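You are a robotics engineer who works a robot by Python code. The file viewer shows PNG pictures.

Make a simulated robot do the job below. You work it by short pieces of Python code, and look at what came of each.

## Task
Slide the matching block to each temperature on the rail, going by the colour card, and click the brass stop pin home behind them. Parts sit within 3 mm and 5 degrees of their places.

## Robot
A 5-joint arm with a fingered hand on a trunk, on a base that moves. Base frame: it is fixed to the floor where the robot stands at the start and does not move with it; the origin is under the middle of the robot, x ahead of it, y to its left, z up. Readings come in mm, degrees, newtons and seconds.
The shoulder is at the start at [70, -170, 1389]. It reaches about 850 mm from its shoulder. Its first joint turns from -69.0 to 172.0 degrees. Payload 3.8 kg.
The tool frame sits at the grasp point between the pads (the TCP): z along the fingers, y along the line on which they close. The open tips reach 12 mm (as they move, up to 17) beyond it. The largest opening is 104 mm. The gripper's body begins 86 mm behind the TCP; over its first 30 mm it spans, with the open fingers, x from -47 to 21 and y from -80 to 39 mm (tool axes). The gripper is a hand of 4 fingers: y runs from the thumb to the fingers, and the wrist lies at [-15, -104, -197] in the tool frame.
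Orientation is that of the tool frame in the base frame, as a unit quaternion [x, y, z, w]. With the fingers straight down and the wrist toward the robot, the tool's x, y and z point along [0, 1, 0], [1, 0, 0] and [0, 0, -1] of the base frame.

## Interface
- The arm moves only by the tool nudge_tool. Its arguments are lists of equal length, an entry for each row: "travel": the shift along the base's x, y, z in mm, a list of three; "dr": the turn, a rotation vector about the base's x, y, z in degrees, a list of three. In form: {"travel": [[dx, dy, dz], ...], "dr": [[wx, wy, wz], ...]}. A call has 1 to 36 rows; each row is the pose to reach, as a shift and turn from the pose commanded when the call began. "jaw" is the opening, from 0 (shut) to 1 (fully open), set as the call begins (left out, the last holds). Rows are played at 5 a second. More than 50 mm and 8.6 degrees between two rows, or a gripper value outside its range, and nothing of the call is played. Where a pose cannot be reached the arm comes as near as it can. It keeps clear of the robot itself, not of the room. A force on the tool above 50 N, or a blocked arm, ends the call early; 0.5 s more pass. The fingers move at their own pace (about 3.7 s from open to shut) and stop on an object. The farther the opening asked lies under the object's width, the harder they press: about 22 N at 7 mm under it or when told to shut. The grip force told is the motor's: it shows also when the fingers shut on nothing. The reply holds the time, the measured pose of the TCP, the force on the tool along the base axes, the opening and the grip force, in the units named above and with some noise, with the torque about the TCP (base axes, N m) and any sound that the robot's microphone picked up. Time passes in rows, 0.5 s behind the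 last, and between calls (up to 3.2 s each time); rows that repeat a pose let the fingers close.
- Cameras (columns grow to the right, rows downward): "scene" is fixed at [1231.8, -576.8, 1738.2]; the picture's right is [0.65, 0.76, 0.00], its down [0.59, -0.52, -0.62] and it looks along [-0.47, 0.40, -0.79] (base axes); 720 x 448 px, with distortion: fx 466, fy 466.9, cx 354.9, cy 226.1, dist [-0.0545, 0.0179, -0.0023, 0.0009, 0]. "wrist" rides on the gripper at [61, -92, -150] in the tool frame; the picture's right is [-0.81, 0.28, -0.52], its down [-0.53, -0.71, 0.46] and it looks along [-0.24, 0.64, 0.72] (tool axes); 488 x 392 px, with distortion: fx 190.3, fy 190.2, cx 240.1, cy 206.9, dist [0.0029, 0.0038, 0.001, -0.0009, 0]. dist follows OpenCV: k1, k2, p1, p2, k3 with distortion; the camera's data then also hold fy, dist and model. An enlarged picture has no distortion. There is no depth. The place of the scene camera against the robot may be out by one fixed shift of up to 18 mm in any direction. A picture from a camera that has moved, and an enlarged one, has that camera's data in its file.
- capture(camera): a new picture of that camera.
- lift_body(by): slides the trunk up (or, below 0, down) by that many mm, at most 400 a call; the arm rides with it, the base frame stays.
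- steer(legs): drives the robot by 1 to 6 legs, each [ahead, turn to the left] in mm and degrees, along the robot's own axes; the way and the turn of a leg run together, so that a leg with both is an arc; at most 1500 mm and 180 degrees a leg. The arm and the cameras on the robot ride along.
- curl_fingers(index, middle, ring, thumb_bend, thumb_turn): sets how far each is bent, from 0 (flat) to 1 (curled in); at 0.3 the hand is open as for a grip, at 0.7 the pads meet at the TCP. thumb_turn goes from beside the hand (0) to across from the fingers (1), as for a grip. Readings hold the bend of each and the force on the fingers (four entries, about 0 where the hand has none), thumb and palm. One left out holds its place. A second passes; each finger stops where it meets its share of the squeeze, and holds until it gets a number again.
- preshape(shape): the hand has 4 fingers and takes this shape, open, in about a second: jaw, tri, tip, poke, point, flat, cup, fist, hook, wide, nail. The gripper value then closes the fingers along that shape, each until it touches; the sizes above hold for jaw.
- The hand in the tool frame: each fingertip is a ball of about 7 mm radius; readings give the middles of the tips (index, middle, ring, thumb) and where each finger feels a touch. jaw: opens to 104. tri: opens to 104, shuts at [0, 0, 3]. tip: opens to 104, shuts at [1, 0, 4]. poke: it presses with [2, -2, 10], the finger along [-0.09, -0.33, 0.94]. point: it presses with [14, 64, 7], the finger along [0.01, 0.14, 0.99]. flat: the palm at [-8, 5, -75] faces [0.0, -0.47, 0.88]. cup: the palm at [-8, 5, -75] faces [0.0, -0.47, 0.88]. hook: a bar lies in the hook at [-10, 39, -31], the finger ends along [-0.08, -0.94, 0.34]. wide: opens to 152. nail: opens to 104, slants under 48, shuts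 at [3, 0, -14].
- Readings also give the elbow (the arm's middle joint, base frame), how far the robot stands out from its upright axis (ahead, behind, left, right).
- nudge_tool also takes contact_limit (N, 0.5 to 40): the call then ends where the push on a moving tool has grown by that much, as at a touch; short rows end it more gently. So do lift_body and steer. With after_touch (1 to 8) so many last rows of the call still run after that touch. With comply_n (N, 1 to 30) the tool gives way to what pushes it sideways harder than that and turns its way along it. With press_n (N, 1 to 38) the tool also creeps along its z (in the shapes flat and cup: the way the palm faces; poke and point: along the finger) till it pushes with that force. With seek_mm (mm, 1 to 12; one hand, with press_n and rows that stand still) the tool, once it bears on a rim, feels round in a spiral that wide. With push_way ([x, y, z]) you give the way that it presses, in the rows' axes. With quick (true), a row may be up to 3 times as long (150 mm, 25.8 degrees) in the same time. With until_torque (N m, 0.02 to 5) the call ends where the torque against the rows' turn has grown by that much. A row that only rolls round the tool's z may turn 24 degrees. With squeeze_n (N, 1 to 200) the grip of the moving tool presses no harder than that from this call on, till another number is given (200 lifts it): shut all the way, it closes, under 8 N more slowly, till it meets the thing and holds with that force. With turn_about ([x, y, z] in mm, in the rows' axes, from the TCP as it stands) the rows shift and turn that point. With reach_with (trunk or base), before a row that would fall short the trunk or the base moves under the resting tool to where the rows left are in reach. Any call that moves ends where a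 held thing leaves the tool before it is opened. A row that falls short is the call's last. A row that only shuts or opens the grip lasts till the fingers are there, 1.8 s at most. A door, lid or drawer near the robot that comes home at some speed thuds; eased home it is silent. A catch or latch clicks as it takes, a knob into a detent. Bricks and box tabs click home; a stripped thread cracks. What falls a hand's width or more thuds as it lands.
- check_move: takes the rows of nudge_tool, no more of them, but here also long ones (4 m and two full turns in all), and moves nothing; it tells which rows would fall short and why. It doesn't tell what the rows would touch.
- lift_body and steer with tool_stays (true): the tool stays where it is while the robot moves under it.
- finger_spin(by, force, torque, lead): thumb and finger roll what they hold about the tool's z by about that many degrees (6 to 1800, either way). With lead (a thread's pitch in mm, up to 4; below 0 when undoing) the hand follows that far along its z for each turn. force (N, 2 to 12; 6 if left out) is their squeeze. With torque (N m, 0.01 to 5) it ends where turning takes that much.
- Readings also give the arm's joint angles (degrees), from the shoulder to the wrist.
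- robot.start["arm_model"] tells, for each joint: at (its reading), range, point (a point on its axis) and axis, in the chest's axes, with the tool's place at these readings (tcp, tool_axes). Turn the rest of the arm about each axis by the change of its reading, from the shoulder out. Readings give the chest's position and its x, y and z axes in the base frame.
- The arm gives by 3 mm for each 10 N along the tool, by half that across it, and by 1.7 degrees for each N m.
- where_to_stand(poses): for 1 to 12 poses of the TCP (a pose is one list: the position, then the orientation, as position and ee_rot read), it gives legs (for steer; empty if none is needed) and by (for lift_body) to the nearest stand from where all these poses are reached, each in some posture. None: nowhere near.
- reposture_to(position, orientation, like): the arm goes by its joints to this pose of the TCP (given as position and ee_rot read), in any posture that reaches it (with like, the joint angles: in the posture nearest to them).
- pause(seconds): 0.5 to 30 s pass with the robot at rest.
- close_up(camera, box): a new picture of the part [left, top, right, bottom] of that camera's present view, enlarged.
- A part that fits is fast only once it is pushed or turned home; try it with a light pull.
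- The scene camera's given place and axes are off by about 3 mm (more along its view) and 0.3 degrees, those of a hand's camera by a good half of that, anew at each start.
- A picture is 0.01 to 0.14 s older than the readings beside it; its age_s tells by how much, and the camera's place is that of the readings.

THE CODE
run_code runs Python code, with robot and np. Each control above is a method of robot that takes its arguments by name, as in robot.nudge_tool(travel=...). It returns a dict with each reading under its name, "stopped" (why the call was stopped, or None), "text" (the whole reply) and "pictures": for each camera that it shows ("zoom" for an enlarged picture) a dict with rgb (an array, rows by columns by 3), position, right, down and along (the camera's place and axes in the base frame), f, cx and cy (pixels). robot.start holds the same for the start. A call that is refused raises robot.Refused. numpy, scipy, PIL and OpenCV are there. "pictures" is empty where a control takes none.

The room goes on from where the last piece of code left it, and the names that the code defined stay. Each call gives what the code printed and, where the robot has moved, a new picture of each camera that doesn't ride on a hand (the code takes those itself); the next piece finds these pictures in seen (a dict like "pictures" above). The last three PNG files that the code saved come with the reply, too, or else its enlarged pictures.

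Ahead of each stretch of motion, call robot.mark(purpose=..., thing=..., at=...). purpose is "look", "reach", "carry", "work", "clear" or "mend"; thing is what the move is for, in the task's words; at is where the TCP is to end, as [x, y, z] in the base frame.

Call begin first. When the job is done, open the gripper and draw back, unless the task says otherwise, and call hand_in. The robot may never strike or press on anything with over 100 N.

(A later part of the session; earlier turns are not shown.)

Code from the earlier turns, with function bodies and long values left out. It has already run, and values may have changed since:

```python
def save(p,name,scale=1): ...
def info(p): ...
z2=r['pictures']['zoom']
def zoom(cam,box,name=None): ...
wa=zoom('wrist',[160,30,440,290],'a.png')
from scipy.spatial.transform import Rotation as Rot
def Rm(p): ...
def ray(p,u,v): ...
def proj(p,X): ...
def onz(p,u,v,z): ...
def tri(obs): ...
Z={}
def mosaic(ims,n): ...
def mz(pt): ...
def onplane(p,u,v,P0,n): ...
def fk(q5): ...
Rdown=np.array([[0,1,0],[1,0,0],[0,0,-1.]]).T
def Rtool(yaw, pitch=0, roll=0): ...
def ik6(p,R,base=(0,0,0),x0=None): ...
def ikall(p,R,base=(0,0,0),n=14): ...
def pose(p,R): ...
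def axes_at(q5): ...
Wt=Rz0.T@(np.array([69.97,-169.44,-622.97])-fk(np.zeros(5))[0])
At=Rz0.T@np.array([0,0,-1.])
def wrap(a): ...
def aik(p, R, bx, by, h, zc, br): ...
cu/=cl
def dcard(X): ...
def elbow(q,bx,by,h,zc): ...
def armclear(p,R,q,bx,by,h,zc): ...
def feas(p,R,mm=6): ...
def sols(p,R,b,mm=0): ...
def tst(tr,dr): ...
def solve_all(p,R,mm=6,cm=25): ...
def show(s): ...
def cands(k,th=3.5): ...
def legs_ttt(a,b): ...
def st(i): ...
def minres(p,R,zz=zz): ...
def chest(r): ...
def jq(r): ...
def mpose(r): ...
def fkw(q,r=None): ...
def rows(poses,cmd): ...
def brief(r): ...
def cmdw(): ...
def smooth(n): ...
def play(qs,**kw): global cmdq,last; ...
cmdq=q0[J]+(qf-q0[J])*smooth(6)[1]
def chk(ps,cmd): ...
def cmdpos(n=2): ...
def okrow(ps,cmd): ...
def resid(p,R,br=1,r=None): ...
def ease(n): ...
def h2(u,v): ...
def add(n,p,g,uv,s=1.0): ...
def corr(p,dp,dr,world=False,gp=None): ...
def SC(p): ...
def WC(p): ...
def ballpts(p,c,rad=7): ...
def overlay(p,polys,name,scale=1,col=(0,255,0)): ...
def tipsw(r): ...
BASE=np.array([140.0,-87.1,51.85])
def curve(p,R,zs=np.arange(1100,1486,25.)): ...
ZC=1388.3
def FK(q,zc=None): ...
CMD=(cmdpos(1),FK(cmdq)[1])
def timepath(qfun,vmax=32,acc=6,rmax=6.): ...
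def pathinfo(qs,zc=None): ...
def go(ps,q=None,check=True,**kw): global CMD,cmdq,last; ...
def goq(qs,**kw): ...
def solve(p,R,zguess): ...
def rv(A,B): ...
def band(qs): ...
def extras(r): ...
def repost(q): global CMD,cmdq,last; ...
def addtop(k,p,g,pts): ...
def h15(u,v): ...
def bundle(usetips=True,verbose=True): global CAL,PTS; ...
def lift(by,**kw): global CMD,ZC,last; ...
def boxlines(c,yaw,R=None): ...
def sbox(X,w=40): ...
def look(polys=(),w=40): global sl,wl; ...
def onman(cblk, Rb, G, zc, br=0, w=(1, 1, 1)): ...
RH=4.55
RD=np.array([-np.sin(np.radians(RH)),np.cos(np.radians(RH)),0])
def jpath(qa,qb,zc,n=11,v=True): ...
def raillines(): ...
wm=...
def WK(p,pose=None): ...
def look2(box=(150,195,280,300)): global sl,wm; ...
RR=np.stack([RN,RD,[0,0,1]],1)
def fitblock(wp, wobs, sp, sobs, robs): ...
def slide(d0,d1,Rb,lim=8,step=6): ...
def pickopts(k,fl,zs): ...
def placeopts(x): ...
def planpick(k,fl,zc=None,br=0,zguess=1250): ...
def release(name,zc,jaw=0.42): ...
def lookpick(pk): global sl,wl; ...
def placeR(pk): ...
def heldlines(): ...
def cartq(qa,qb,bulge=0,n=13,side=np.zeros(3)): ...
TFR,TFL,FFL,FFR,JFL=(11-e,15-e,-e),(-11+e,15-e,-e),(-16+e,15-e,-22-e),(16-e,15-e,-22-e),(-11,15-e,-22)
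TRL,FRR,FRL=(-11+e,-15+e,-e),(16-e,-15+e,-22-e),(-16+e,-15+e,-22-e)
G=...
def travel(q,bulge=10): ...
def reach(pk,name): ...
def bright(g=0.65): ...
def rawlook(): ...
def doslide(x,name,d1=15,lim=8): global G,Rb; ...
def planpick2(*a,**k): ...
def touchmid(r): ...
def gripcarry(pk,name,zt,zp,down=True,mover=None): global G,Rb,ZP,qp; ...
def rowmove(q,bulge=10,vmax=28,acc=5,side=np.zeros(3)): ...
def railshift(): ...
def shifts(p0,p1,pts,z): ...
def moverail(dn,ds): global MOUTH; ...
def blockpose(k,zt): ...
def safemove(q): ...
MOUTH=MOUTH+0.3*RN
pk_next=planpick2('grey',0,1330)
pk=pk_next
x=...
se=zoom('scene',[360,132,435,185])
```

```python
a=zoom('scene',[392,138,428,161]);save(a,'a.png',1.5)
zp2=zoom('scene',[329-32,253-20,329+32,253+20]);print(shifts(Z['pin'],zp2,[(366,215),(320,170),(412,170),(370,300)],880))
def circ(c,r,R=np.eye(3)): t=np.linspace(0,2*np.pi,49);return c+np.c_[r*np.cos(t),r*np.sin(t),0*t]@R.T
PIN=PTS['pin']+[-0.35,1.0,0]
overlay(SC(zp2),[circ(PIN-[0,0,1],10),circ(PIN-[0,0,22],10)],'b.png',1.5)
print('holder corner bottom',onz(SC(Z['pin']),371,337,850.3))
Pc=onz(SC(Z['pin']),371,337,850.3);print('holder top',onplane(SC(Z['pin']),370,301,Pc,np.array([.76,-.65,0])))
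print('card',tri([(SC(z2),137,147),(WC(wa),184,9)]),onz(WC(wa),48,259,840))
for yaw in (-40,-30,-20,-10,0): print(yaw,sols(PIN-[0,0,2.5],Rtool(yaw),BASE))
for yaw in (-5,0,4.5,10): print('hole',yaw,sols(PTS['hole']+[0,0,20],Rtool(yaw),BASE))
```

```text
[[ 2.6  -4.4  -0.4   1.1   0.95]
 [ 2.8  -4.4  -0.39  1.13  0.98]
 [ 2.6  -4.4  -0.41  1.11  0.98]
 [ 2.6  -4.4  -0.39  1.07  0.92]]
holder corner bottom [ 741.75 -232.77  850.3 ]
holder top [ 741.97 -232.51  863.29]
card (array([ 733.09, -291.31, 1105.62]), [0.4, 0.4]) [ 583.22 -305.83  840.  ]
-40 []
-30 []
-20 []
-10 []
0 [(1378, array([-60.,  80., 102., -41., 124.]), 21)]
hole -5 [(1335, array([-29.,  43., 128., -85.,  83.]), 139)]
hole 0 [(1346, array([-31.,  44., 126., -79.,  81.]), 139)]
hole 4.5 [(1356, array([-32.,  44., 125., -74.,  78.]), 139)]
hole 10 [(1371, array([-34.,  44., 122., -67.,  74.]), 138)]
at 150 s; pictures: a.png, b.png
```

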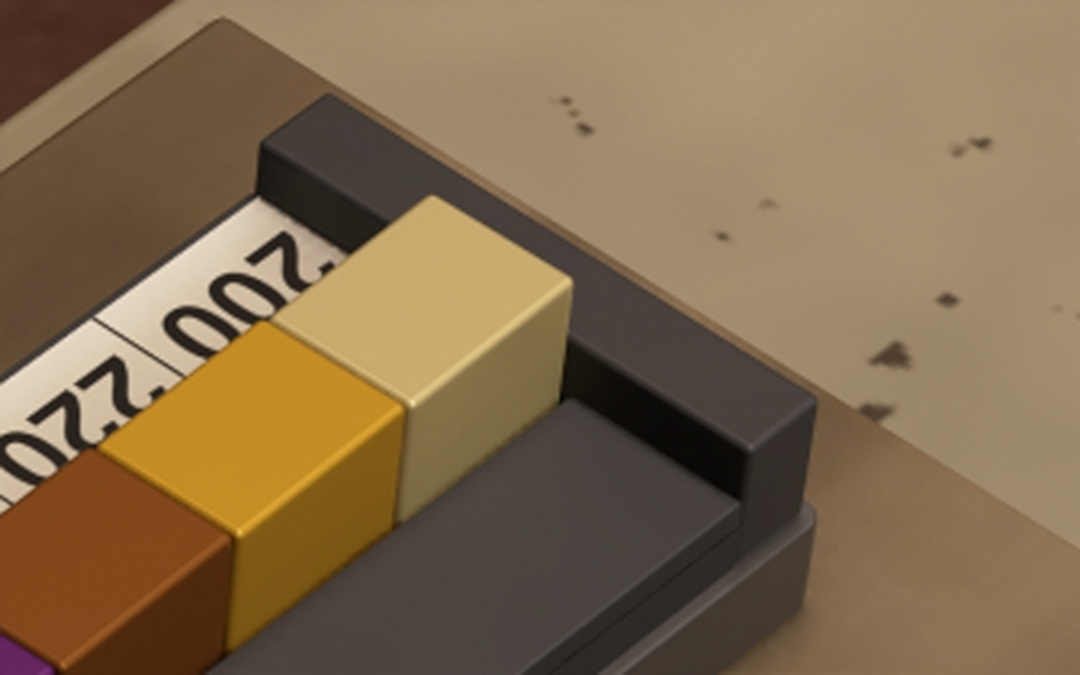

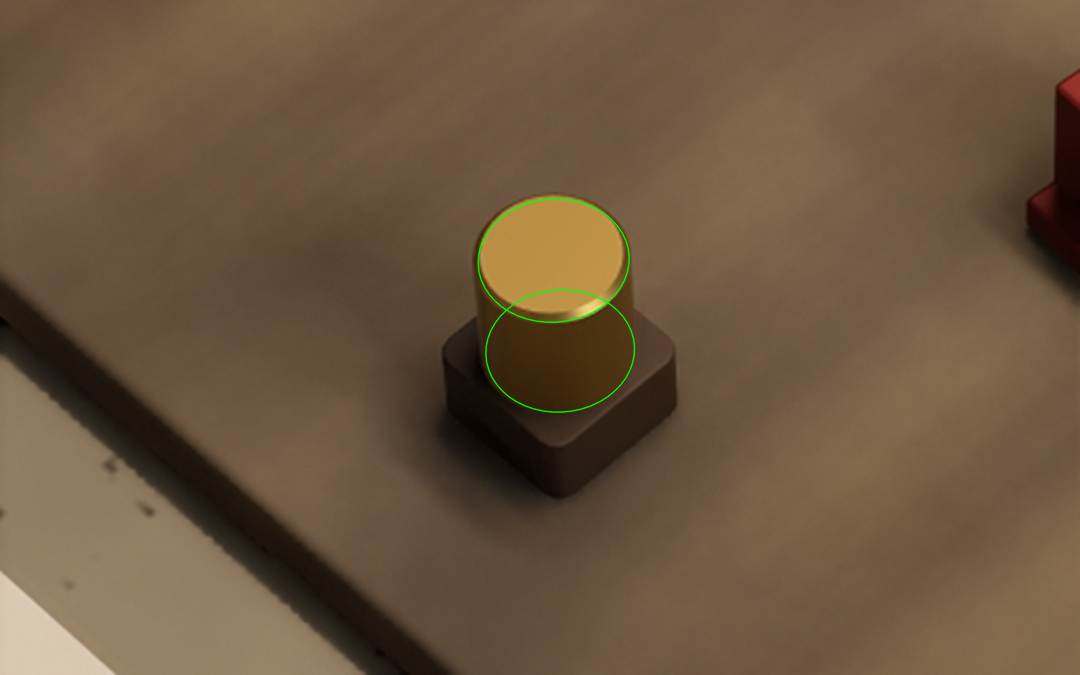

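```python
CA=np.array([583.,-303,840]);CB=np.array([733.,-291,1106]);cv_=CB-CA;cv_-=cu*(cv_@cu);ch=np.linalg.norm(cv_);cv_/=ch;cn=np.cross(cu,cv_)
PIN=PTS['pin']+[-0.5,1.0,0]
HP=[(x,y,z) for x in (-47,24) for y,z in ((74,5),(74,-40),(39,-86),(0,-100),(-40,-100),(-80,-100),(-60,-130))]+[(x,-68,z) for x in (-12,12) for z in (5,-40)]
def handclear(p,R):
    m=min(float(dcard(p+R@np.array(t))) for t in HP)
    for t in np.linspace(0,90,4): m=min(m,float(dcard(p+R@(Wt+At*t)))-48)
    return round(m)
zs=np.arange(1100,1450,10.)
for yaw in range(-140,41,10):
    R=Rtool(yaw);p=PIN-[0,0,2.5];o=[]
    for br in (0,1):
        q,r,m=aik(p,R,*BASE,zs,br);r=np.where(m>3,r,99);i=np.abs(r).argmin()
        if abs(r[i])<12: o.append((br,zs[i].item(),round(float(r[i]),1),q[i].round(),round(float(armclear(p,R,q[i],*BASE,zs[i])))))
    print(yaw,'hand',handclear(p,R),o)
```

```text
-140 hand 52 []
-130 hand 53 []
-120 hand 41 []
-110 hand 35 []
-100 hand 37 []
-90 hand 43 []
-80 hand 41 []
-70 hand 44 []
-60 hand 49 [(0, 1440.0, 10.5, array([-17.,  44.,  85., -84., 117.]), 44)]
-50 hand 52 [(0, 1440.0, 9.0, array([-21.,  46.,  88., -78., 113.]), 41)]
-40 hand 47 [(0, 1440.0, 7.6, array([-25.,  48.,  90., -71., 110.]), 37)]
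-30 hand 38 [(0, 1440.0, 6.4, array([-29.,  49.,  91., -63., 106.]), 33)]
-20 hand 29 [(0, 1440.0, 5.1, array([-33.,  52.,  91., -55., 102.]), 29)]
-10 hand 20 [(0, 1440.0, 4.0, array([-36.,  54.,  91., -46.,  98.]), 26)]
0 hand 11 [(0, 1380.0, 0.5, array([-58.,  78., 102., -41., 122.]), 24)]
10 hand 3 [(0, 1410.0, 0.5, array([-49.,  66.,  94., -30.,  99.]), 23)]
20 hand -7 [(0, 1420.0, 0.4, array([-48.,  64.,  89., -20.,  89.]), 22)]
30 hand -19 [(0, 1420.0, 0.6, array([-48.,  65.,  86., -11.,  82.]), 13)]
40 hand -30 [(0, 1410.0, -0.3, array([-51.,  69.,  84.,  -2.,  78.]), 2)]
at 150 s; pictures: none, as the robot has not moved
```

```python
def Rx(yaw,x): return Rtool(yaw)@Rot.from_rotvec(x,degrees=True).as_matrix()
HOLE=PTS['hole'].copy()
for pitch in (-20,-15,-10,-5,0):
  for roll in (-8,-4,0):
    o=[]
    for yaw in range(-60,21,10):
        R=Rx(yaw,[roll,pitch,0]);p=PIN-[0,0,2.5]
        o+=[(yaw,s[0],s[2],handclear(p,R)) for s in sols(p,R,BASE,5) if s[0]<1435]
    print(pitch,roll,o[:3],'| hole',sols(HOLE+[0,0,20],Rx(RH,[roll,pitch,0]),BASE,5))
def leg(b,a,t):
    h=np.radians(b[2]);tr=np.radians(t);ch_=a*np.sinc(tr/2/np.pi);return np.array([b[0]+ch_*np.cos(h+tr/2),b[1]+ch_*np.sin(h+tr/2),b[2]+t])
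for a in (0,40,80):
  for t in (-40,-30,-20,-10,0,15):
    b=leg(BASE,a,t);o=[]
    for yaw in range(-70,-19,10):
        R=Rtool(yaw);p=PIN-[0,0,2.5];o+=[(yaw,s[0],s[2],handclear(p,R)) for s in sols(p,R,b,5) if s[0]<1435]
    print(a,t,b.round(),o,'| hole',sols(HOLE+[0,0,20],Rtool(RH),b,5))
```

```text
-20 -8 [(-60, 1406, 80, 73), (-50, 1390, 78, 77), (-40, 1380, 74, 81)] | hole []
-20 -4 [(-40, 1423, 72, 83), (-30, 1413, 68, 81), (-20, 1406, 64, 73)] | hole []
-20 0 [(0, 1434, 56, 55), (10, 1425, 51, 46), (20, 1357, 46, 36)] | hole []
-15 -8 [(-60, 1420, 73, 66), (-50, 1405, 70, 70), (-40, 1396, 66, 74)] | hole []
-15 -4 [(-30, 1430, 59, 71), (-20, 1422, 55, 63), (-10, 1414, 50, 54)] | hole []
-15 0 [(20, 1381, 39, 26)] | hole [(1275, array([ -20.,   42.,  135., -105.,   61.]), 107)]
-10 -8 [(-60, 1427, 67, 59), (-50, 1414, 63, 63), (-40, 1405, 58, 68)] | hole []
-10 -4 [(-20, 1433, 46, 53), (-10, 1424, 42, 43), (0, 1406, 37, 33)] | hole [(1268, array([-26.,  48., 138., -99.,  71.]), 120)]
-10 0 [(20, 1399, 33, 16)] | hole [(1310, array([-25.,  43., 131., -94.,  67.]), 138)]
-5 -8 [(-60, 1429, 60, 53), (-50, 1417, 55, 57), (-40, 1409, 50, 60)] | hole []
-5 -4 [(-10, 1426, 33, 33)] | hole [(1290, array([-31.,  50., 136., -89.,  79.]), 133)]
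-5 0 [(10, 1384, 29, 14), (20, 1410, 27, 5)] | hole [(1337, array([-29.,  43., 128., -83.,  72.]), 139)]
0 -8 [(-60, 1424, 54, 48), (-50, 1415, 48, 52), (-40, 1406, 42, 53)] | hole []
0 -4 [(-20, 1433, 30, 33), (-10, 1412, 25, 22)] | hole [(1301, array([-36.,  54., 134., -81.,  87.]), 133)]
0 0 [(10, 1405, 23, 3), (20, 1417, 22, -7)] | hole [(1356, array([-32.,  44., 124., -74.,  78.]), 139)]
0 -40 [140. -87.  12.] [] | hole []
0 -30 [140. -87.  22.] [(-20, 1283, 29, 29)] | hole []
0 -20 [140. -87.  32.] [(-40, 1301, 37, 47), (-30, 1351, 33, 38), (-20, 1405, 29, 29)] | hole []
0 -10 [140. -87.  42.] [(-70, 1406, 48, 44), (-60, 1406, 44, 49), (-50, 1413, 41, 52), (-40, 1425, 37, 47)] | hole [(1323, array([-18.,  31., 127., -83.,  54.]), 136)]
0 0 [140. -87.  52.] [] | hole [(1356, array([-32.,  44., 124., -74.,  78.]), 139)]
0 15 [140. -87.  67.] [] | hole []
40 -40 [173. -66.  12.] [] | hole []
40 -30 [172. -63.  22.] [(-30, 1246, 33, 38), (-20, 1338, 29, 29)] | hole []
40 -20 [170. -61.  32.] [(-50, 1316, 41, 52), (-40, 1347, 37, 47), (-30, 1382, 33, 38), (-20, 1424, 29, 29)] | hole []
40 -10 [167. -58.  42.] [] | hole [(1322, array([-27.,  36., 132., -80.,  61.]), 139)]
40 0 [165. -56.  52.] [] | hole [(1326, array([-45.,  59., 133., -75.,  95.]), 139)]
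40 15 [160. -53.  67.] [] | hole []
80 -40 [207. -46.  12.] [(-20, 1214, 29, 29)] | hole []
80 -30 [203. -40.  22.] [(-30, 1305, 33, 38), (-20, 1373, 29, 29)] | hole []
80 -20 [199. -34.  32.] [(-60, 1343, 44, 49), (-50, 1359, 41, 52), (-40, 1378, 37, 47), (-30, 1401, 33, 38), (-20, 1432, 29, 29)] | hole []
80 -10 [195. -29.  42.] [] | hole []
80 0 [189. -24.  52.] [] | hole []
80 15 [181. -18.  67.] [] | hole []
at 150 s; pictures: none, as the robot has not moved
```

```python
B_old=BASE.copy()
for t in (-10,-12):
    BASE=B_old+[0,0,t]
    for yaw in (-40,-50,-60):
        R=Rtool(yaw);s=solve(PIN-[0,0,3],R,1410)
        if s is None: continue
        q,z=s;print(t,yaw,q,z,[(handclear(*FK(q,z+d)),round(float(armclear(*FK(q,z+d),q,*BASE,z+d)))) for d in (0,15,30,45)],'path',min(handclear(*FK(cmdq+(q-cmdq)*u,z+40)) for u in np.linspace(0,1,21)))
    print(solve(HOLE+[0,0,20],Rtool(RH),1330))
BASE=B_old
```

```text
-10 -40 [-11.56  37.89  91.11 -76.99  90.57] 1424.1351536423886 [(47, 37), (45, 33), (41, 31), (38, 28)] path 39
-10 -50 [ -8.43  37.19  91.12 -85.49  96.56] 1412.6453213553696 [(52, 41), (48, 37), (43, 35), (35, 32)] path 38
-10 -60 [ -4.88  36.15  89.46 -92.61 102.41] 1405.8578130015094 [(49, 45), (42, 41), (36, 39), (29, 36)] path 31
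(array([-18.05,  30.82, 127.5 , -82.84,  54.06]), np.float64(1322.6902333157836))
-12 -40 [ -9.77  37.6   94.39 -80.48  87.84] 1404.730488186296 [(47, 37), (45, 33), (41, 31), (38, 28)] path 39
-12 -50 [ -6.58  37.19  95.13 -89.77  93.85] 1388.1941891805104 [(52, 41), (48, 37), (43, 35), (35, 32)] path 38
-12 -60 [ -2.99  36.45  94.28 -97.77  99.68] 1375.9941971869218 [(49, 45), (42, 41), (36, 39), (29, 36)] path 31
(array([-15.02,  28.35, 128.87, -85.91,  49.68]), np.float64(1309.3791041672707))
at 150 s; pictures: none, as the robot has not moved
```

```python
if release('grey block (340)',1450):
    robot.mark(purpose='reach',thing='brass stop pin',at=(PIN-[0,0,3]).tolist())
    last=robot.preshape(shape='tip');print(last['text'])
    last=robot.steer(legs=[[0,-11]]);print(last['text']);print(cmdpos(1))
sr=zoom('scene',[315,135,435,210]);overlay(SC(sr),[boxlines(MOUTH+(15+30*i)*RD+[0,0,.4],RH)[0] for i in range(7)],'a.png',1.5);save(railshift(),'b.png',1.5)
```

```text
{'stopped': None, 'time': 153.0, 'position': [627.2, -46.9, 890.5], 'force': [-0.6, 0.7, 0.0], 'torque': [-0.03, 0.01, -0.01], 'finger_gap': 42.1, 'gripper_force': 0.1, 'joint angles': [-27.1, 37.0, 0.0, 120.6, 0.0, -71.9, 71.3], 'robot x, y, heading': [139.6, -87.4, 51.7], 'chest position': [140.5, -86.7, 1377.8]}
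  !! ['mean force: [0.17, -0.89, -0.58]']
{'stopped': None, 'time': 154.4, 'position': [628.9, -47.1, 962.3], 'force': [-0.4, 0.5, 0.1], 'torque': [-0.01, 0.03, -0.03], 'finger_gap': 42.1, 'gripper_force': 0.1, 'joint angles': [-27.2, 37.1, 0.0, 120.5, 0.0, -71.7, 71.5], 'robot x, y, heading': [139.6, -87.4, 51.7], 'chest position': [140.6, -86.2, 1449.9]}
  cmd moved [-0.05 -1.87 71.54] now [627.43 -46.9  961.95] [-901.0, 39.0]
time: 155.3
position: [628.7, -47.2, 962.8]
ee_rot: [0.675, 0.737, 0.009, -0.025]
force: [-0.8, 0.5, -0.6]
torque: [0.02, 0.0, -0.02]
finger_gap: 103.1
gripper_force: 0.1
shape: tip
bend: [0.3, 0.91, 0.93, 0.31, 0.97]
finger forces: [0.0, 0.0, 0.0, 0.0, 0.0, 0.1]
fingertips: [[0.7, 57.8, 2.0], [-9.2, -3.8, -45.1], [-24.9, -6.8, -51.2], [0.6, -59.4, 2.7]]
joint angles: [-27.3, 37.2, 0.0, 120.6, 0.0, -71.8, 71.5]
elbow: [418.1, -341.4, 1194.6]
trunk travel left (down, up): [-901.0, 39.0]
robot x, y, heading: [139.6, -87.4, 51.7]
stands out: [384.0, 272.0, 309.0, 450.0]
chest position: [140.4, -86.1, 1449.9]
chest axes: [[0.6184, 0.7859, 0.0], [-0.7859, 0.6184, 0.0001], [0.0001, -0.0001, 1.0]]
time: 156.6
position: [626.8, -140.3, 961.5]
ee_rot: [0.742, 0.67, 0.01, -0.025]
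force: [-0.3, 0.4, 0.1]
torque: [0.02, 0.01, 0.05]
finger_gap: 104.1
gripper_force: 0.0
shape: tip
bend: [0.3, 0.93, 0.95, 0.3, 0.97]
finger forces: [0.0, 0.0, 0.0, 0.0, 0.0, 0.0]
fingertips: [[0.1, 58.4, 2.3], [-9.0, -4.2, -46.7], [-24.7, -6.7, -54.9], [-0.4, -59.6, 2.0]]
joint angles: [-27.3, 37.2, 0.0, 120.4, 0.0, -71.6, 71.5]
elbow: [365.9, -386.3, 1192.5]
trunk travel left (down, up): [-902.0, 38.0]
robot x, y, heading: [141.1, -88.1, 41.1]
stands out: [384.0, 272.0, 309.0, 449.0]
chest position: [140.7, -85.8, 1449.9]
chest axes: [[0.7557, 0.6549, -0.0003], [-0.6549, 0.7557, 0.0001], [0.0003, 0.0001, 1.0]]
[ 626.27 -140.21  961.44]
rail shift (n,s): guides, hole, cleat [([-0.2, 1.3], 0.96), ([-0.2, 1.2], 0.98), ([-0.2, 1.2], 0.95), ([-0.2, 1.2], 0.96)]
at 157 s; pictures: scene, a.png, b.png
```

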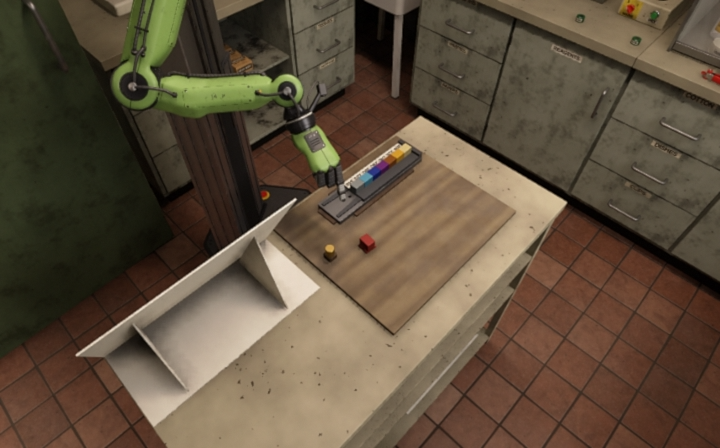

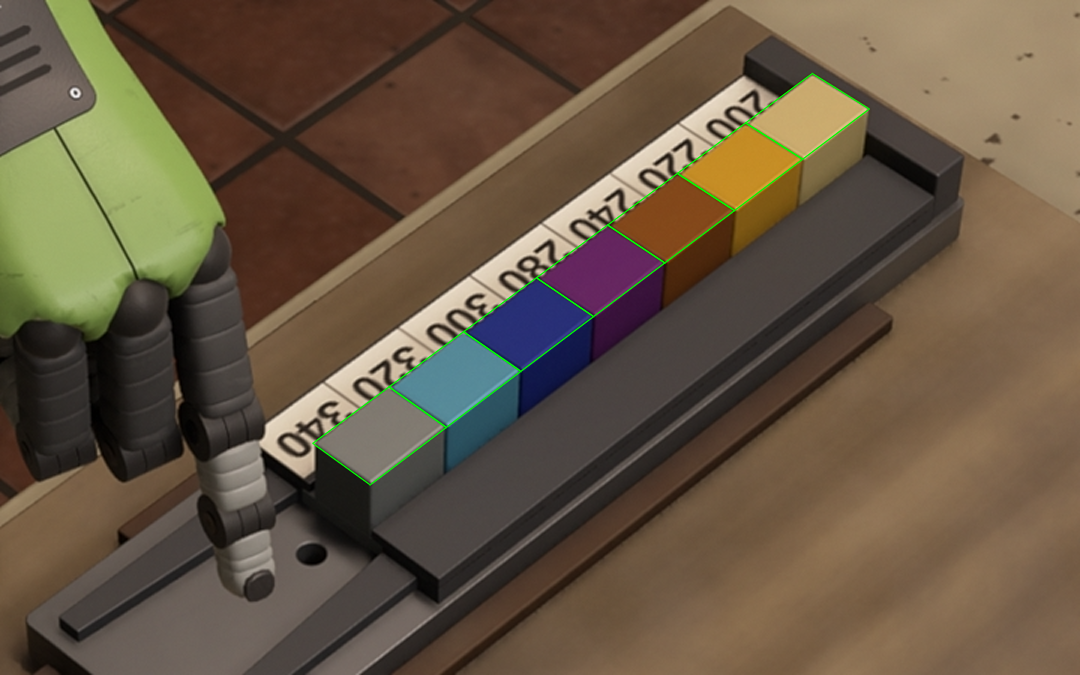

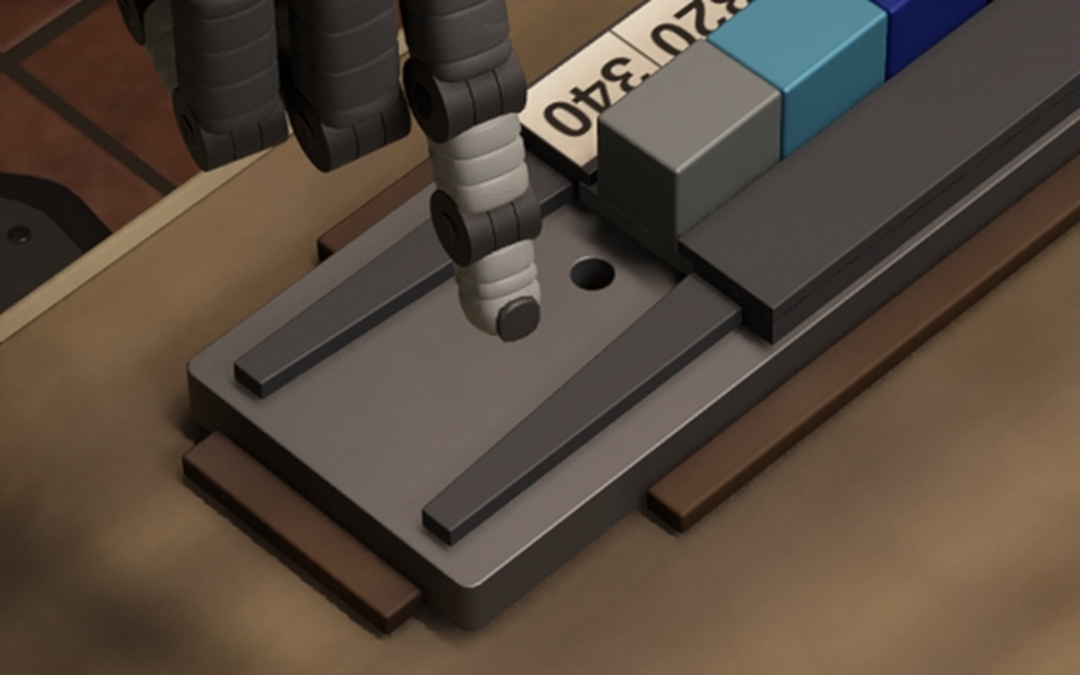

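```python
moverail(0.05,0.17);HOLE=PTS['hole'].copy();PIN=PIN+[0,0.1,0]
BASE=np.array([140.2,-86.9,40.95]);CMD=(cmdpos(1),mpose(last)[1]);cmdq=jq(last)
print(ZC,FK(cmdq)[0],CMD[0],rv(FK(cmdq)[1],CMD[1]),aik(*CMD,*BASE,ZC,0))
cmdq=aik(*CMD,*BASE,ZC,0)[0]
GP=np.array([0.6,-0.5,-2.8]);R=Rtool(-48);qpin,zpin=solve(PIN-R@GP,R,1405);print(qpin,zpin)
qs=timepath(cartq(cmdq,qpin,5,side=np.array([8.,12,0])),vmax=22,acc=4);pathinfo(qs);hc=min(handclear(*FK(q)) for q in qs);print(hc)
def pinlines(top,R=np.eye(3)): return [circ(top+R@[0,0,-1],10.5,R),circ(top+R@[0,0,-21.3],10.5,R),circ(top+R@[0,0,-34],4,R)]
def lookpin(L):
    global wl,sl
    wl=zoom('wrist',[175,200,265,280]);sl=zoom('scene',sbox(CMD[0]-[0,0,12],30))
    overlay(WK(wl),L,'a.png',2);overlay(SC(sl),L,'b.png',1.5);bright(0.75)
if hc>28 and ZC-zpin>28 and goq(qs,jaw=0.42):
    lift(zpin-ZC);print(last['fingertips'])
lookpin(pinlines(PIN)[:2])
```

```text
1450.6730240004897 [ 626.63 -140.51  962.72] [ 626.28 -140.09  961.61] [-0.03 -0.05  0.05] (array([-27.21,  36.93, 120.25, -71.54,  71.31]), np.float64(-0.09922005760221829), array(23.75))
[ -8.44  37.35  92.85 -85.47  94.27] 1405.604409943577
rows 12 lowest tip 916 clear 31 max tilt 3
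37
{'stopped': None, 'time': 159.5, 'position': [729.9, -221.3, 928.5], 'force': [-0.8, 0.4, 0.2], 'torque': [-0.02, -0.01, 0.01], 'finger_gap': 42.6, 'gripper_force': 0.1, 'joint angles': [-8.5, 37.5, 0.0, 93.2, 0.0, -85.6, 94.5], 'robot x, y, heading': [141.0, -88.2, 41.1], 'chest position': [140.5, -86.3, 1449.9]}
{'stopped': None, 'time': 160.6, 'position': [730.2, -222.1, 884.7], 'force': [-0.4, 0.8, -0.7], 'torque': [-0.03, 0.0, 0.01], 'finger_gap': 42.6, 'gripper_force': 0.0, 'joint angles': [-8.4, 37.4, 0.0, 93.0, 0.0, -85.4, 94.4], 'robot x, y, heading': [141.0, -88.2, 41.1], 'chest position': [139.4, -86.2, 1405.9]}
  cmd moved [  0.64  -0.16 -45.01] now [ 730.48 -222.73  883.37] [-857.0, 83.0]
[[0.0, 28.6, 4.4], [-9.0, -4.2, -46.7], [-24.7, -6.7, -54.9], [-0.1, -29.9, 3.1]]
at 161 s; pictures: scene, a.png, b.png
```

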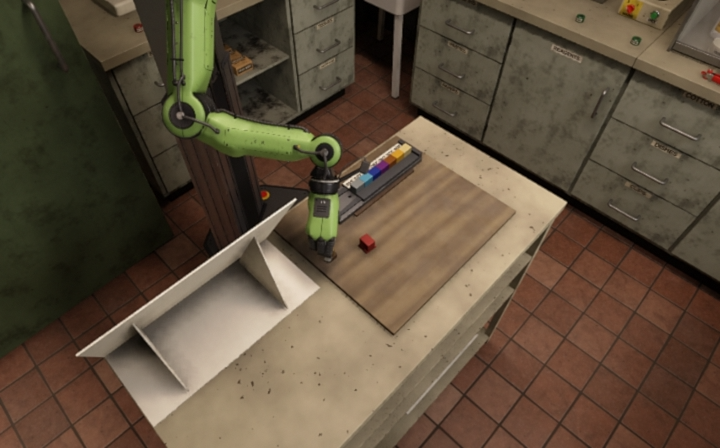

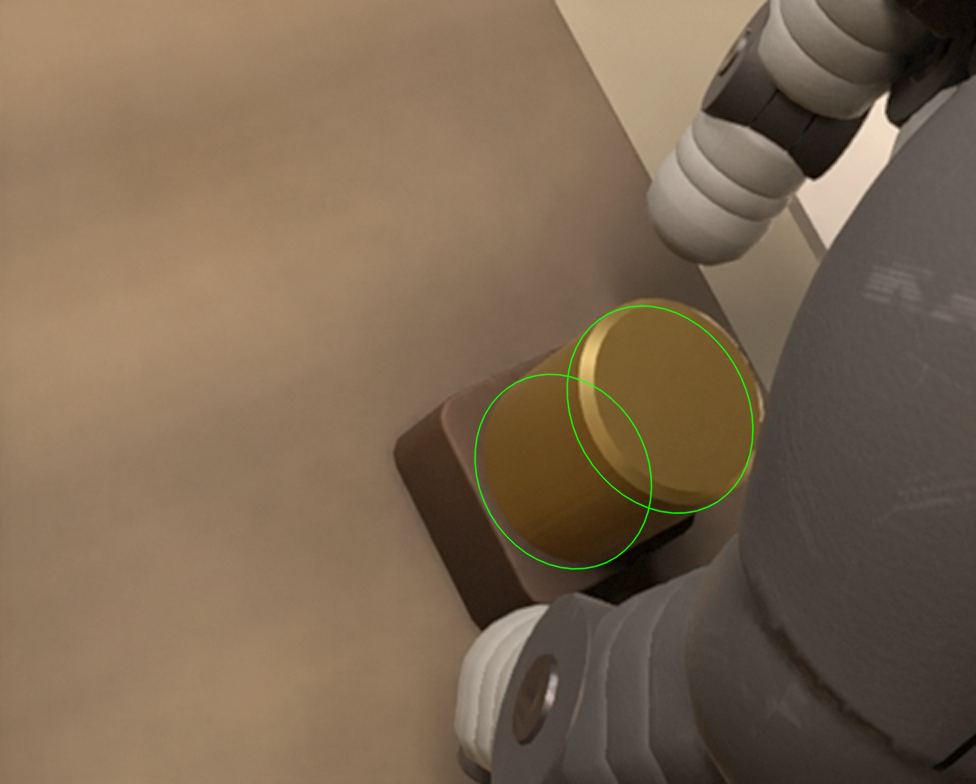

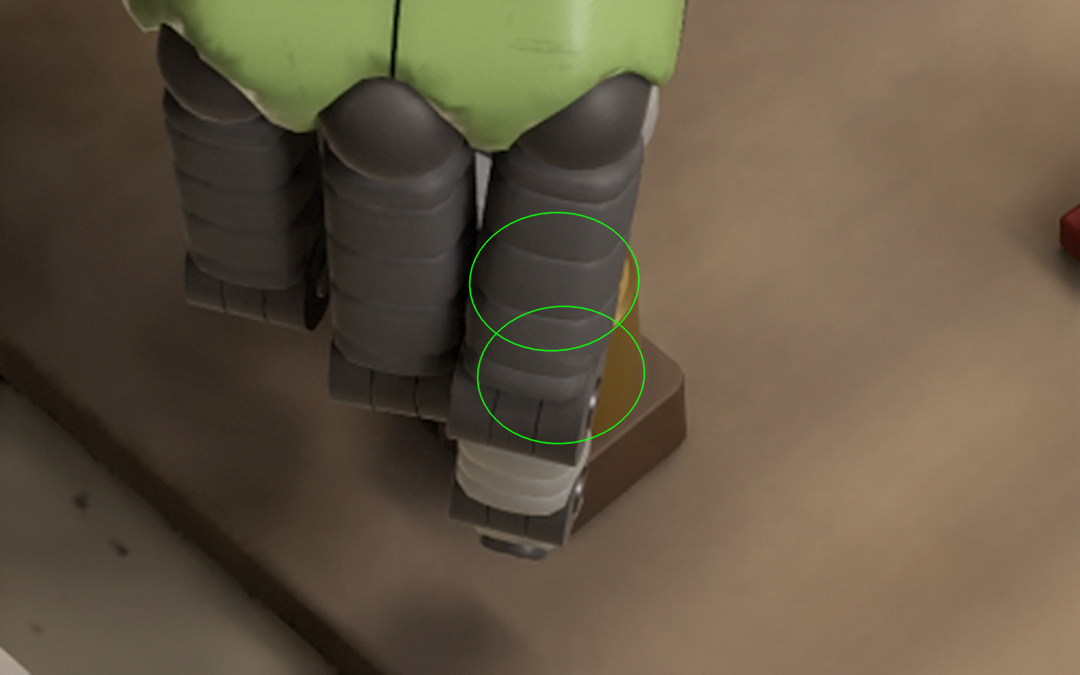

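```python
go([CMD],cmdq,check=False,jaw=0.10,squeeze_n=14);print(last['finger forces'],last['fingertips'])
wg=zoom('wrist',[175,200,265,280]);overlay(WK(wg),pinlines(PIN)[:2],'c.png',2)
if 14<last['finger_gap']<24 and last['finger forces'][0]>4 and last['finger forces'][4]>4:
    robot.mark(purpose='carry',thing='brass stop pin',at=(HOLE+[0,0,19.5]).tolist())
    lift(42);print(last['finger forces'],last['fingertips'])
def heldpin(): return pinlines(CMD[0]+CMD[1]@GP,CMD[1]@Rdown.T)
lookpin(heldpin())
```

```text
{'stopped': None, 'time': 161.9, 'position': [730.7, -223.5, 882.8], 'force': [0.5, 0.1, 0.9], 'torque': [0.0, 0.0, 0.01], 'finger_gap': 15.9, 'gripper_force': 14.0, 'joint angles': [-8.4, 37.4, 0.0, 92.8, 0.0, -85.2, 94.4], 'robot x, y, heading': [141.0, -88.2, 41.1], 'chest position': [139.8, -86.2, 1405.9]}
  !! ['mean force: [0.16, -0.03, -0.16]', 'touch: [[0.5, 10.3, 3.8], -, -, [-0.5, -11.3, 3.2]]']
[13.4, 0.0, 0.0, 0.0, 13.5, 0.0] [[0.8, 13.6, 4.2], [-8.9, -3.1, -51.3], [-24.7, -7.7, -58.6], [0.5, -16.6, 3.4]]
{'stopped': None, 'time': 163.0, 'position': [731.1, -222.6, 924.7], 'force': [-0.5, 0.3, 0.2], 'torque': [0.01, -0.02, -0.01], 'finger_gap': 16.2, 'gripper_force': 14.2, 'joint angles': [-8.4, 37.5, 0.0, 93.0, 0.0, -85.4, 94.4], 'robot x, y, heading': [141.0, -88.2, 41.1], 'chest position': [140.4, -88.0, 1446.6]}
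  !! ['touch: [[0.1, 9.7, 4.0], -, -, [0.3, -11.8, 3.1]]']
  cmd moved [-0.04 -0.08 42.12] now [ 730.43 -222.81  925.49] [-899.0, 41.0]
[13.6, 0.1, 0.0, 0.0, 13.5, 0.0] [[0.8, 13.6, 4.2], [-9.7, -2.5, -58.8], [-25.0, -5.4, -65.9], [0.5, -16.6, 3.4]]
at 163 s; pictures: scene, c.png, a.png, b.png
```

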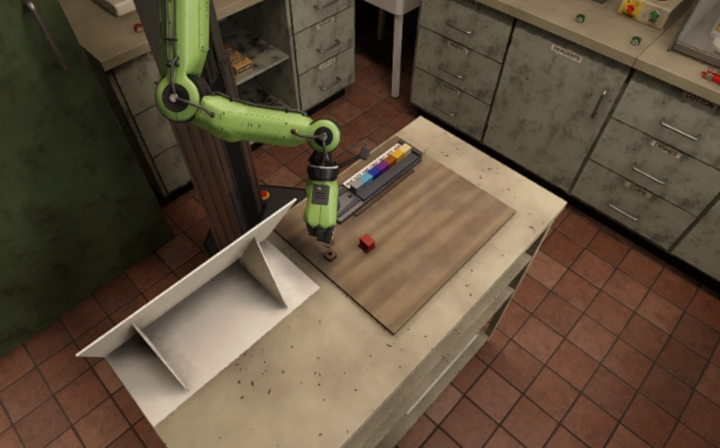

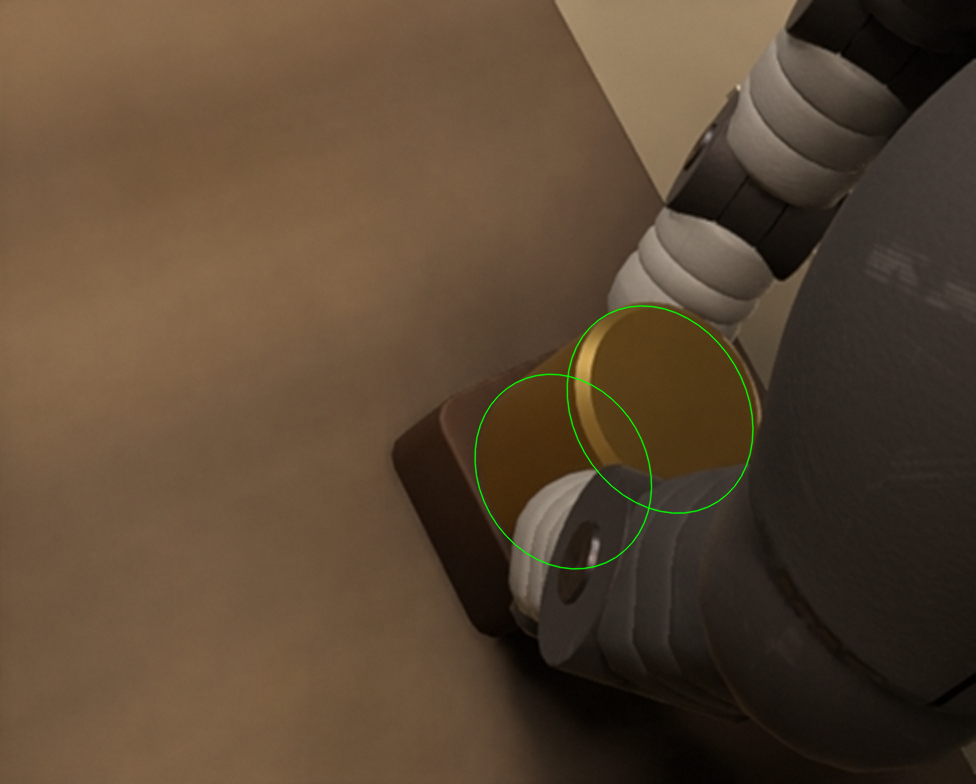

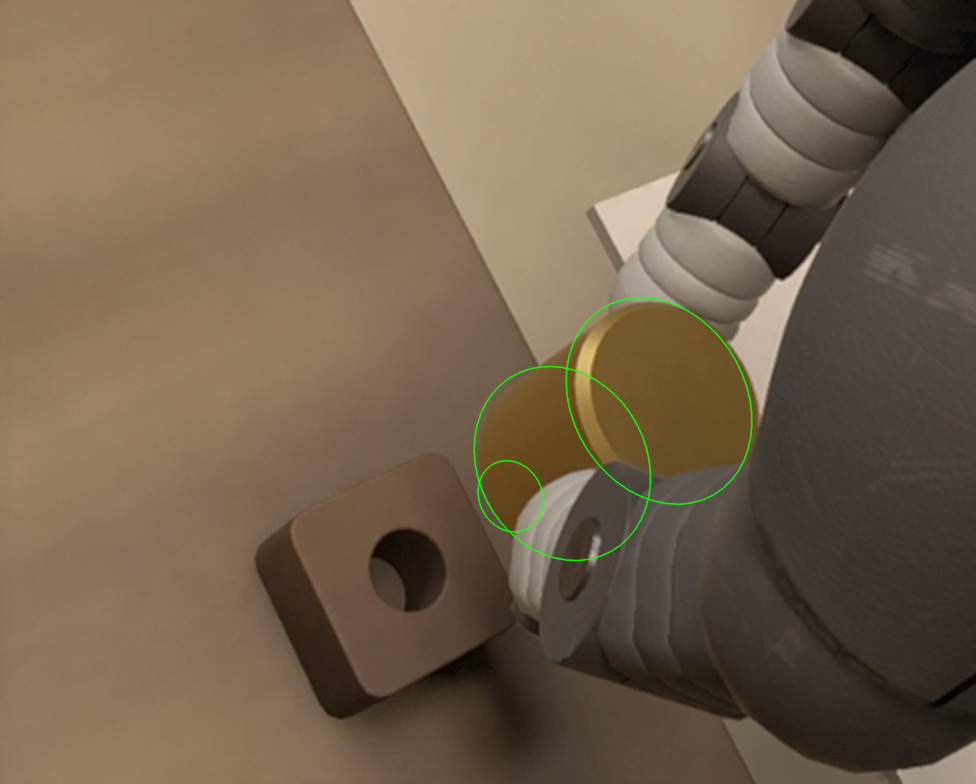

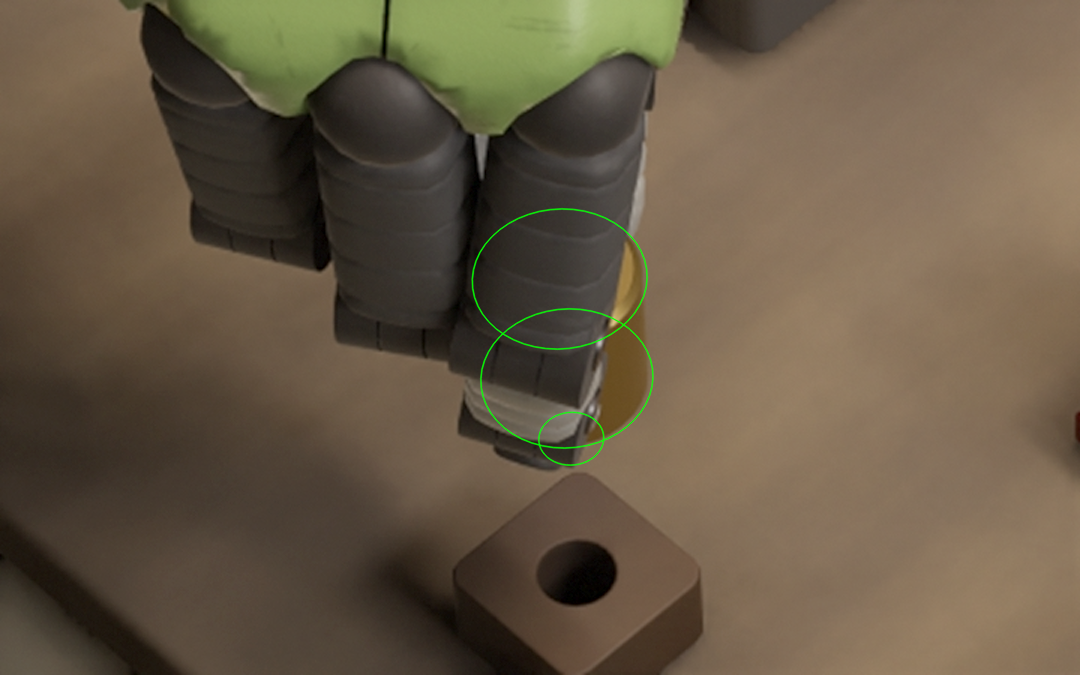

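```python
GP=np.array([-0.1,-0.8,-2.8]);Rh=Rtool(RH)
qh,zh=solve(HOLE+[0,0,22+13+4]-0.3*RD-Rh@GP,Rh,1330);print(qh,zh,FK(qh,zh)[0])
qs=timepath(cartq(cmdq,qh,5,side=np.array([8.,8,0])),vmax=24,acc=4);pathinfo(qs);hc=min(handclear(*FK(q)) for q in qs);print(hc)
if hc>28 and goq(qs) and last['finger_gap']>13:
    w_=zoom('wrist',[175,200,265,280]);overlay(WK(w_),heldpin(),'c.png',2)
    lift(zh+16-ZC)
lookpin(heldpin()+[circ(HOLE,4.4)]+boxlines(MOUTH+15*RD+[0,0,.4],RH)[:1])
```

```text
[-16.72  29.71 127.81 -83.88  52.08] 1334.393813736596 [629.25 -76.82 901.81]
rows 14 lowest tip 915 clear 33 max tilt 1
38
{'stopped': None, 'time': 166.1, 'position': [630.2, -75.1, 1015.5], 'force': [-0.8, -0.3, -1.8], 'torque': [0.02, 0.02, -0.02], 'finger_gap': 16.0, 'gripper_force': 14.1, 'joint angles': [-16.3, 29.6, 0.0, 128.1, 0.0, -84.4, 51.7], 'robot x, y, heading': [141.0, -88.2, 41.1], 'chest position': [138.5, -87.1, 1447.8]}
  !! ['touch: [[0.8, 10.0, 3.7], -, -, [-0.3, -11.2, 2.5]]']
{'stopped': None, 'time': 167.8, 'position': [629.2, -75.8, 919.1], 'force': [-0.1, 0.0, -1.3], 'torque': [0.0, -0.04, 0.02], 'finger_gap': 15.5, 'gripper_force': 14.1, 'joint angles': [-16.4, 29.6, 0.0, 128.2, 0.0, -84.4, 51.8], 'robot x, y, heading': [141.0, -88.2, 41.1], 'chest position': [139.3, -86.7, 1348.7]}
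  !! ['touch: [[-0.1, 10.2, 3.9], -, -, [-0.6, -10.9, 3.0]]']
  cmd moved [  0.12   0.94 -96.76] now [629.37 -75.88 918.44] [-801.0, 139.0]
at 168 s; pictures: scene, c.png, a.png, b.png
```

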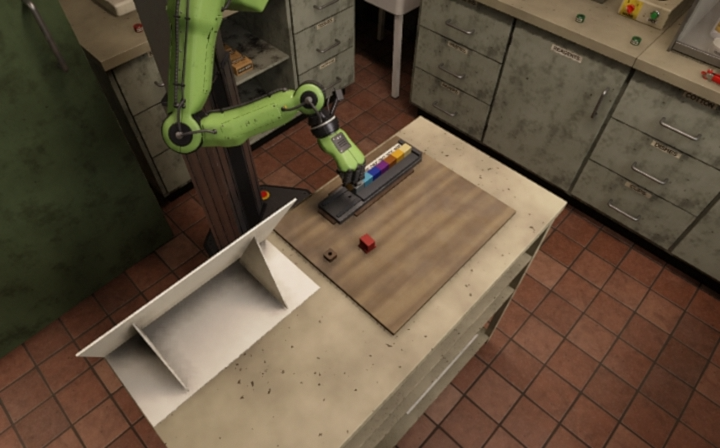

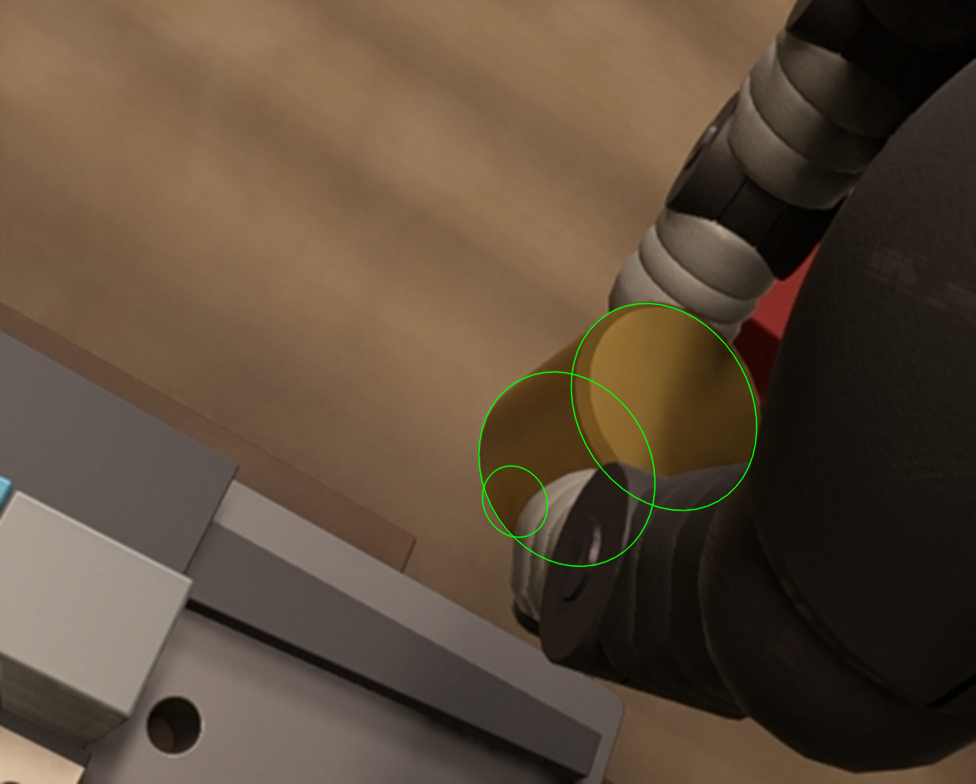

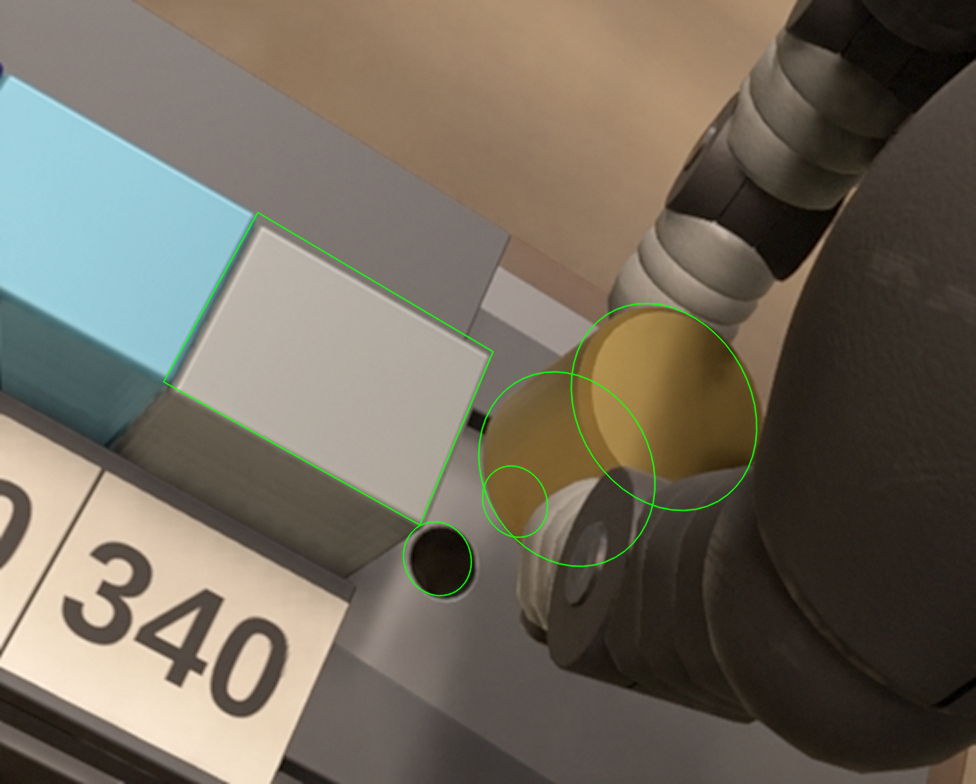

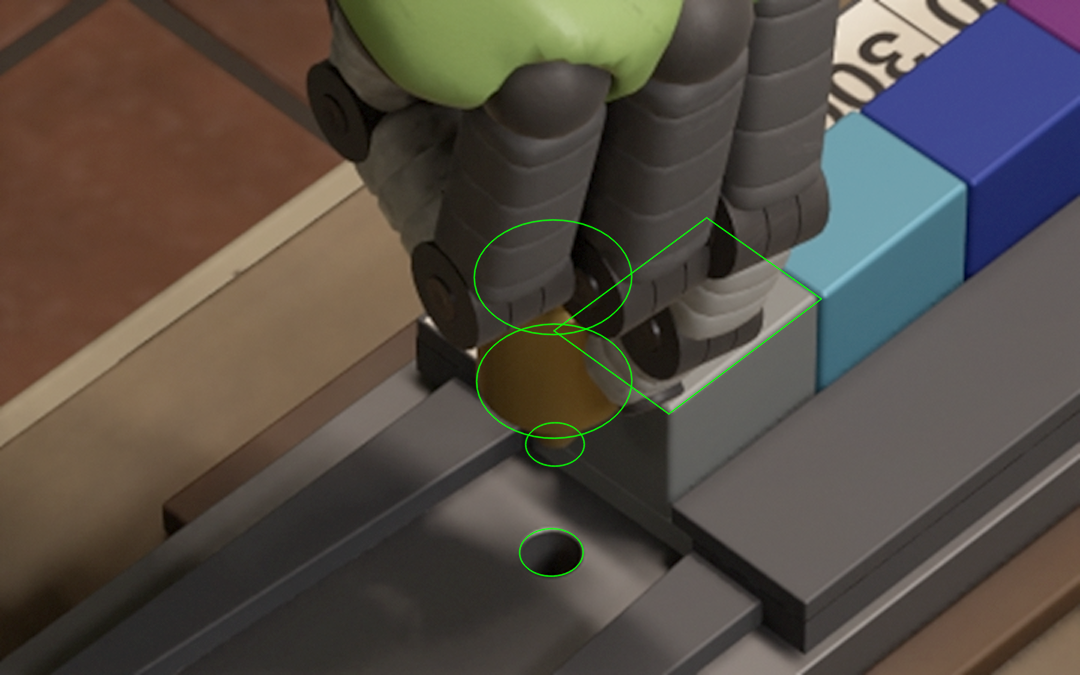

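```python
top=CMD[0]+CMD[1]@GP;tgt=np.array([HOLE[0],HOLE[1],top[2]-2])-0.25*RD
q,dev=onman(tgt,Rh,GP,ZC);print(dev,FK(q)[0]-CMD[0])
goq([q]);lift(-17,contact_limit=4)
print('pin model offset',RR.T@(CMD[0]+CMD[1]@GP-HOLE))
lookpin(heldpin()+[circ(HOLE,4.4)]+boxlines(MOUTH+15*RD+[0,0,.4],RH)[:1])
s_=zoom('scene',sbox(HOLE+[0,0,12],18));s_['rgb']=(s_['rgb']/255.)**0.55*255;save(s_,'c.png',1.5)
```

```text
[ 0.07  0.06 -0.04] [-0.1  -0.91 -1.88]
{'stopped': None, 'time': 168.3, 'position': [628.4, -76.5, 917.4], 'force': [-0.2, 0.0, -0.5], 'torque': [0.0, -0.03, -0.01], 'finger_gap': 15.4, 'gripper_force': 13.8, 'joint angles': [-16.6, 29.7, 0.0, 128.1, 0.0, -84.2, 51.9], 'robot x, y, heading': [141.0, -88.2, 41.1], 'chest position': [139.5, -86.8, 1348.7]}
  !! ['touch: [[0.3, 10.5, 4.7], -, -, [-1.5, -10.9, 3.1]]']
{'stopped': None, 'time': 170.0, 'position': [629.8, -76.4, 899.7], 'force': [1.0, -0.6, -0.7], 'torque': [0.0, -0.01, -0.01], 'finger_gap': 15.4, 'gripper_force': 14.1, 'joint angles': [-16.7, 29.8, 0.0, 127.9, 0.0, -84.0, 52.0], 'robot x, y, heading': [141.0, -88.2, 41.1], 'chest position': [139.7, -87.2, 1333.3]}
  !! ['touch: [[-0.8, 9.3, 4.5], -, -, [-0.7, -10.9, 3.3]]']
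  cmd moved [ -0.39  -0.21 -16.43] now [628.87 -77.   900.14] [-784.0, 156.0]
pin model offset [-0.33 -0.38 37.45]
at 170 s; pictures: scene, a.png, b.png, c.png
```

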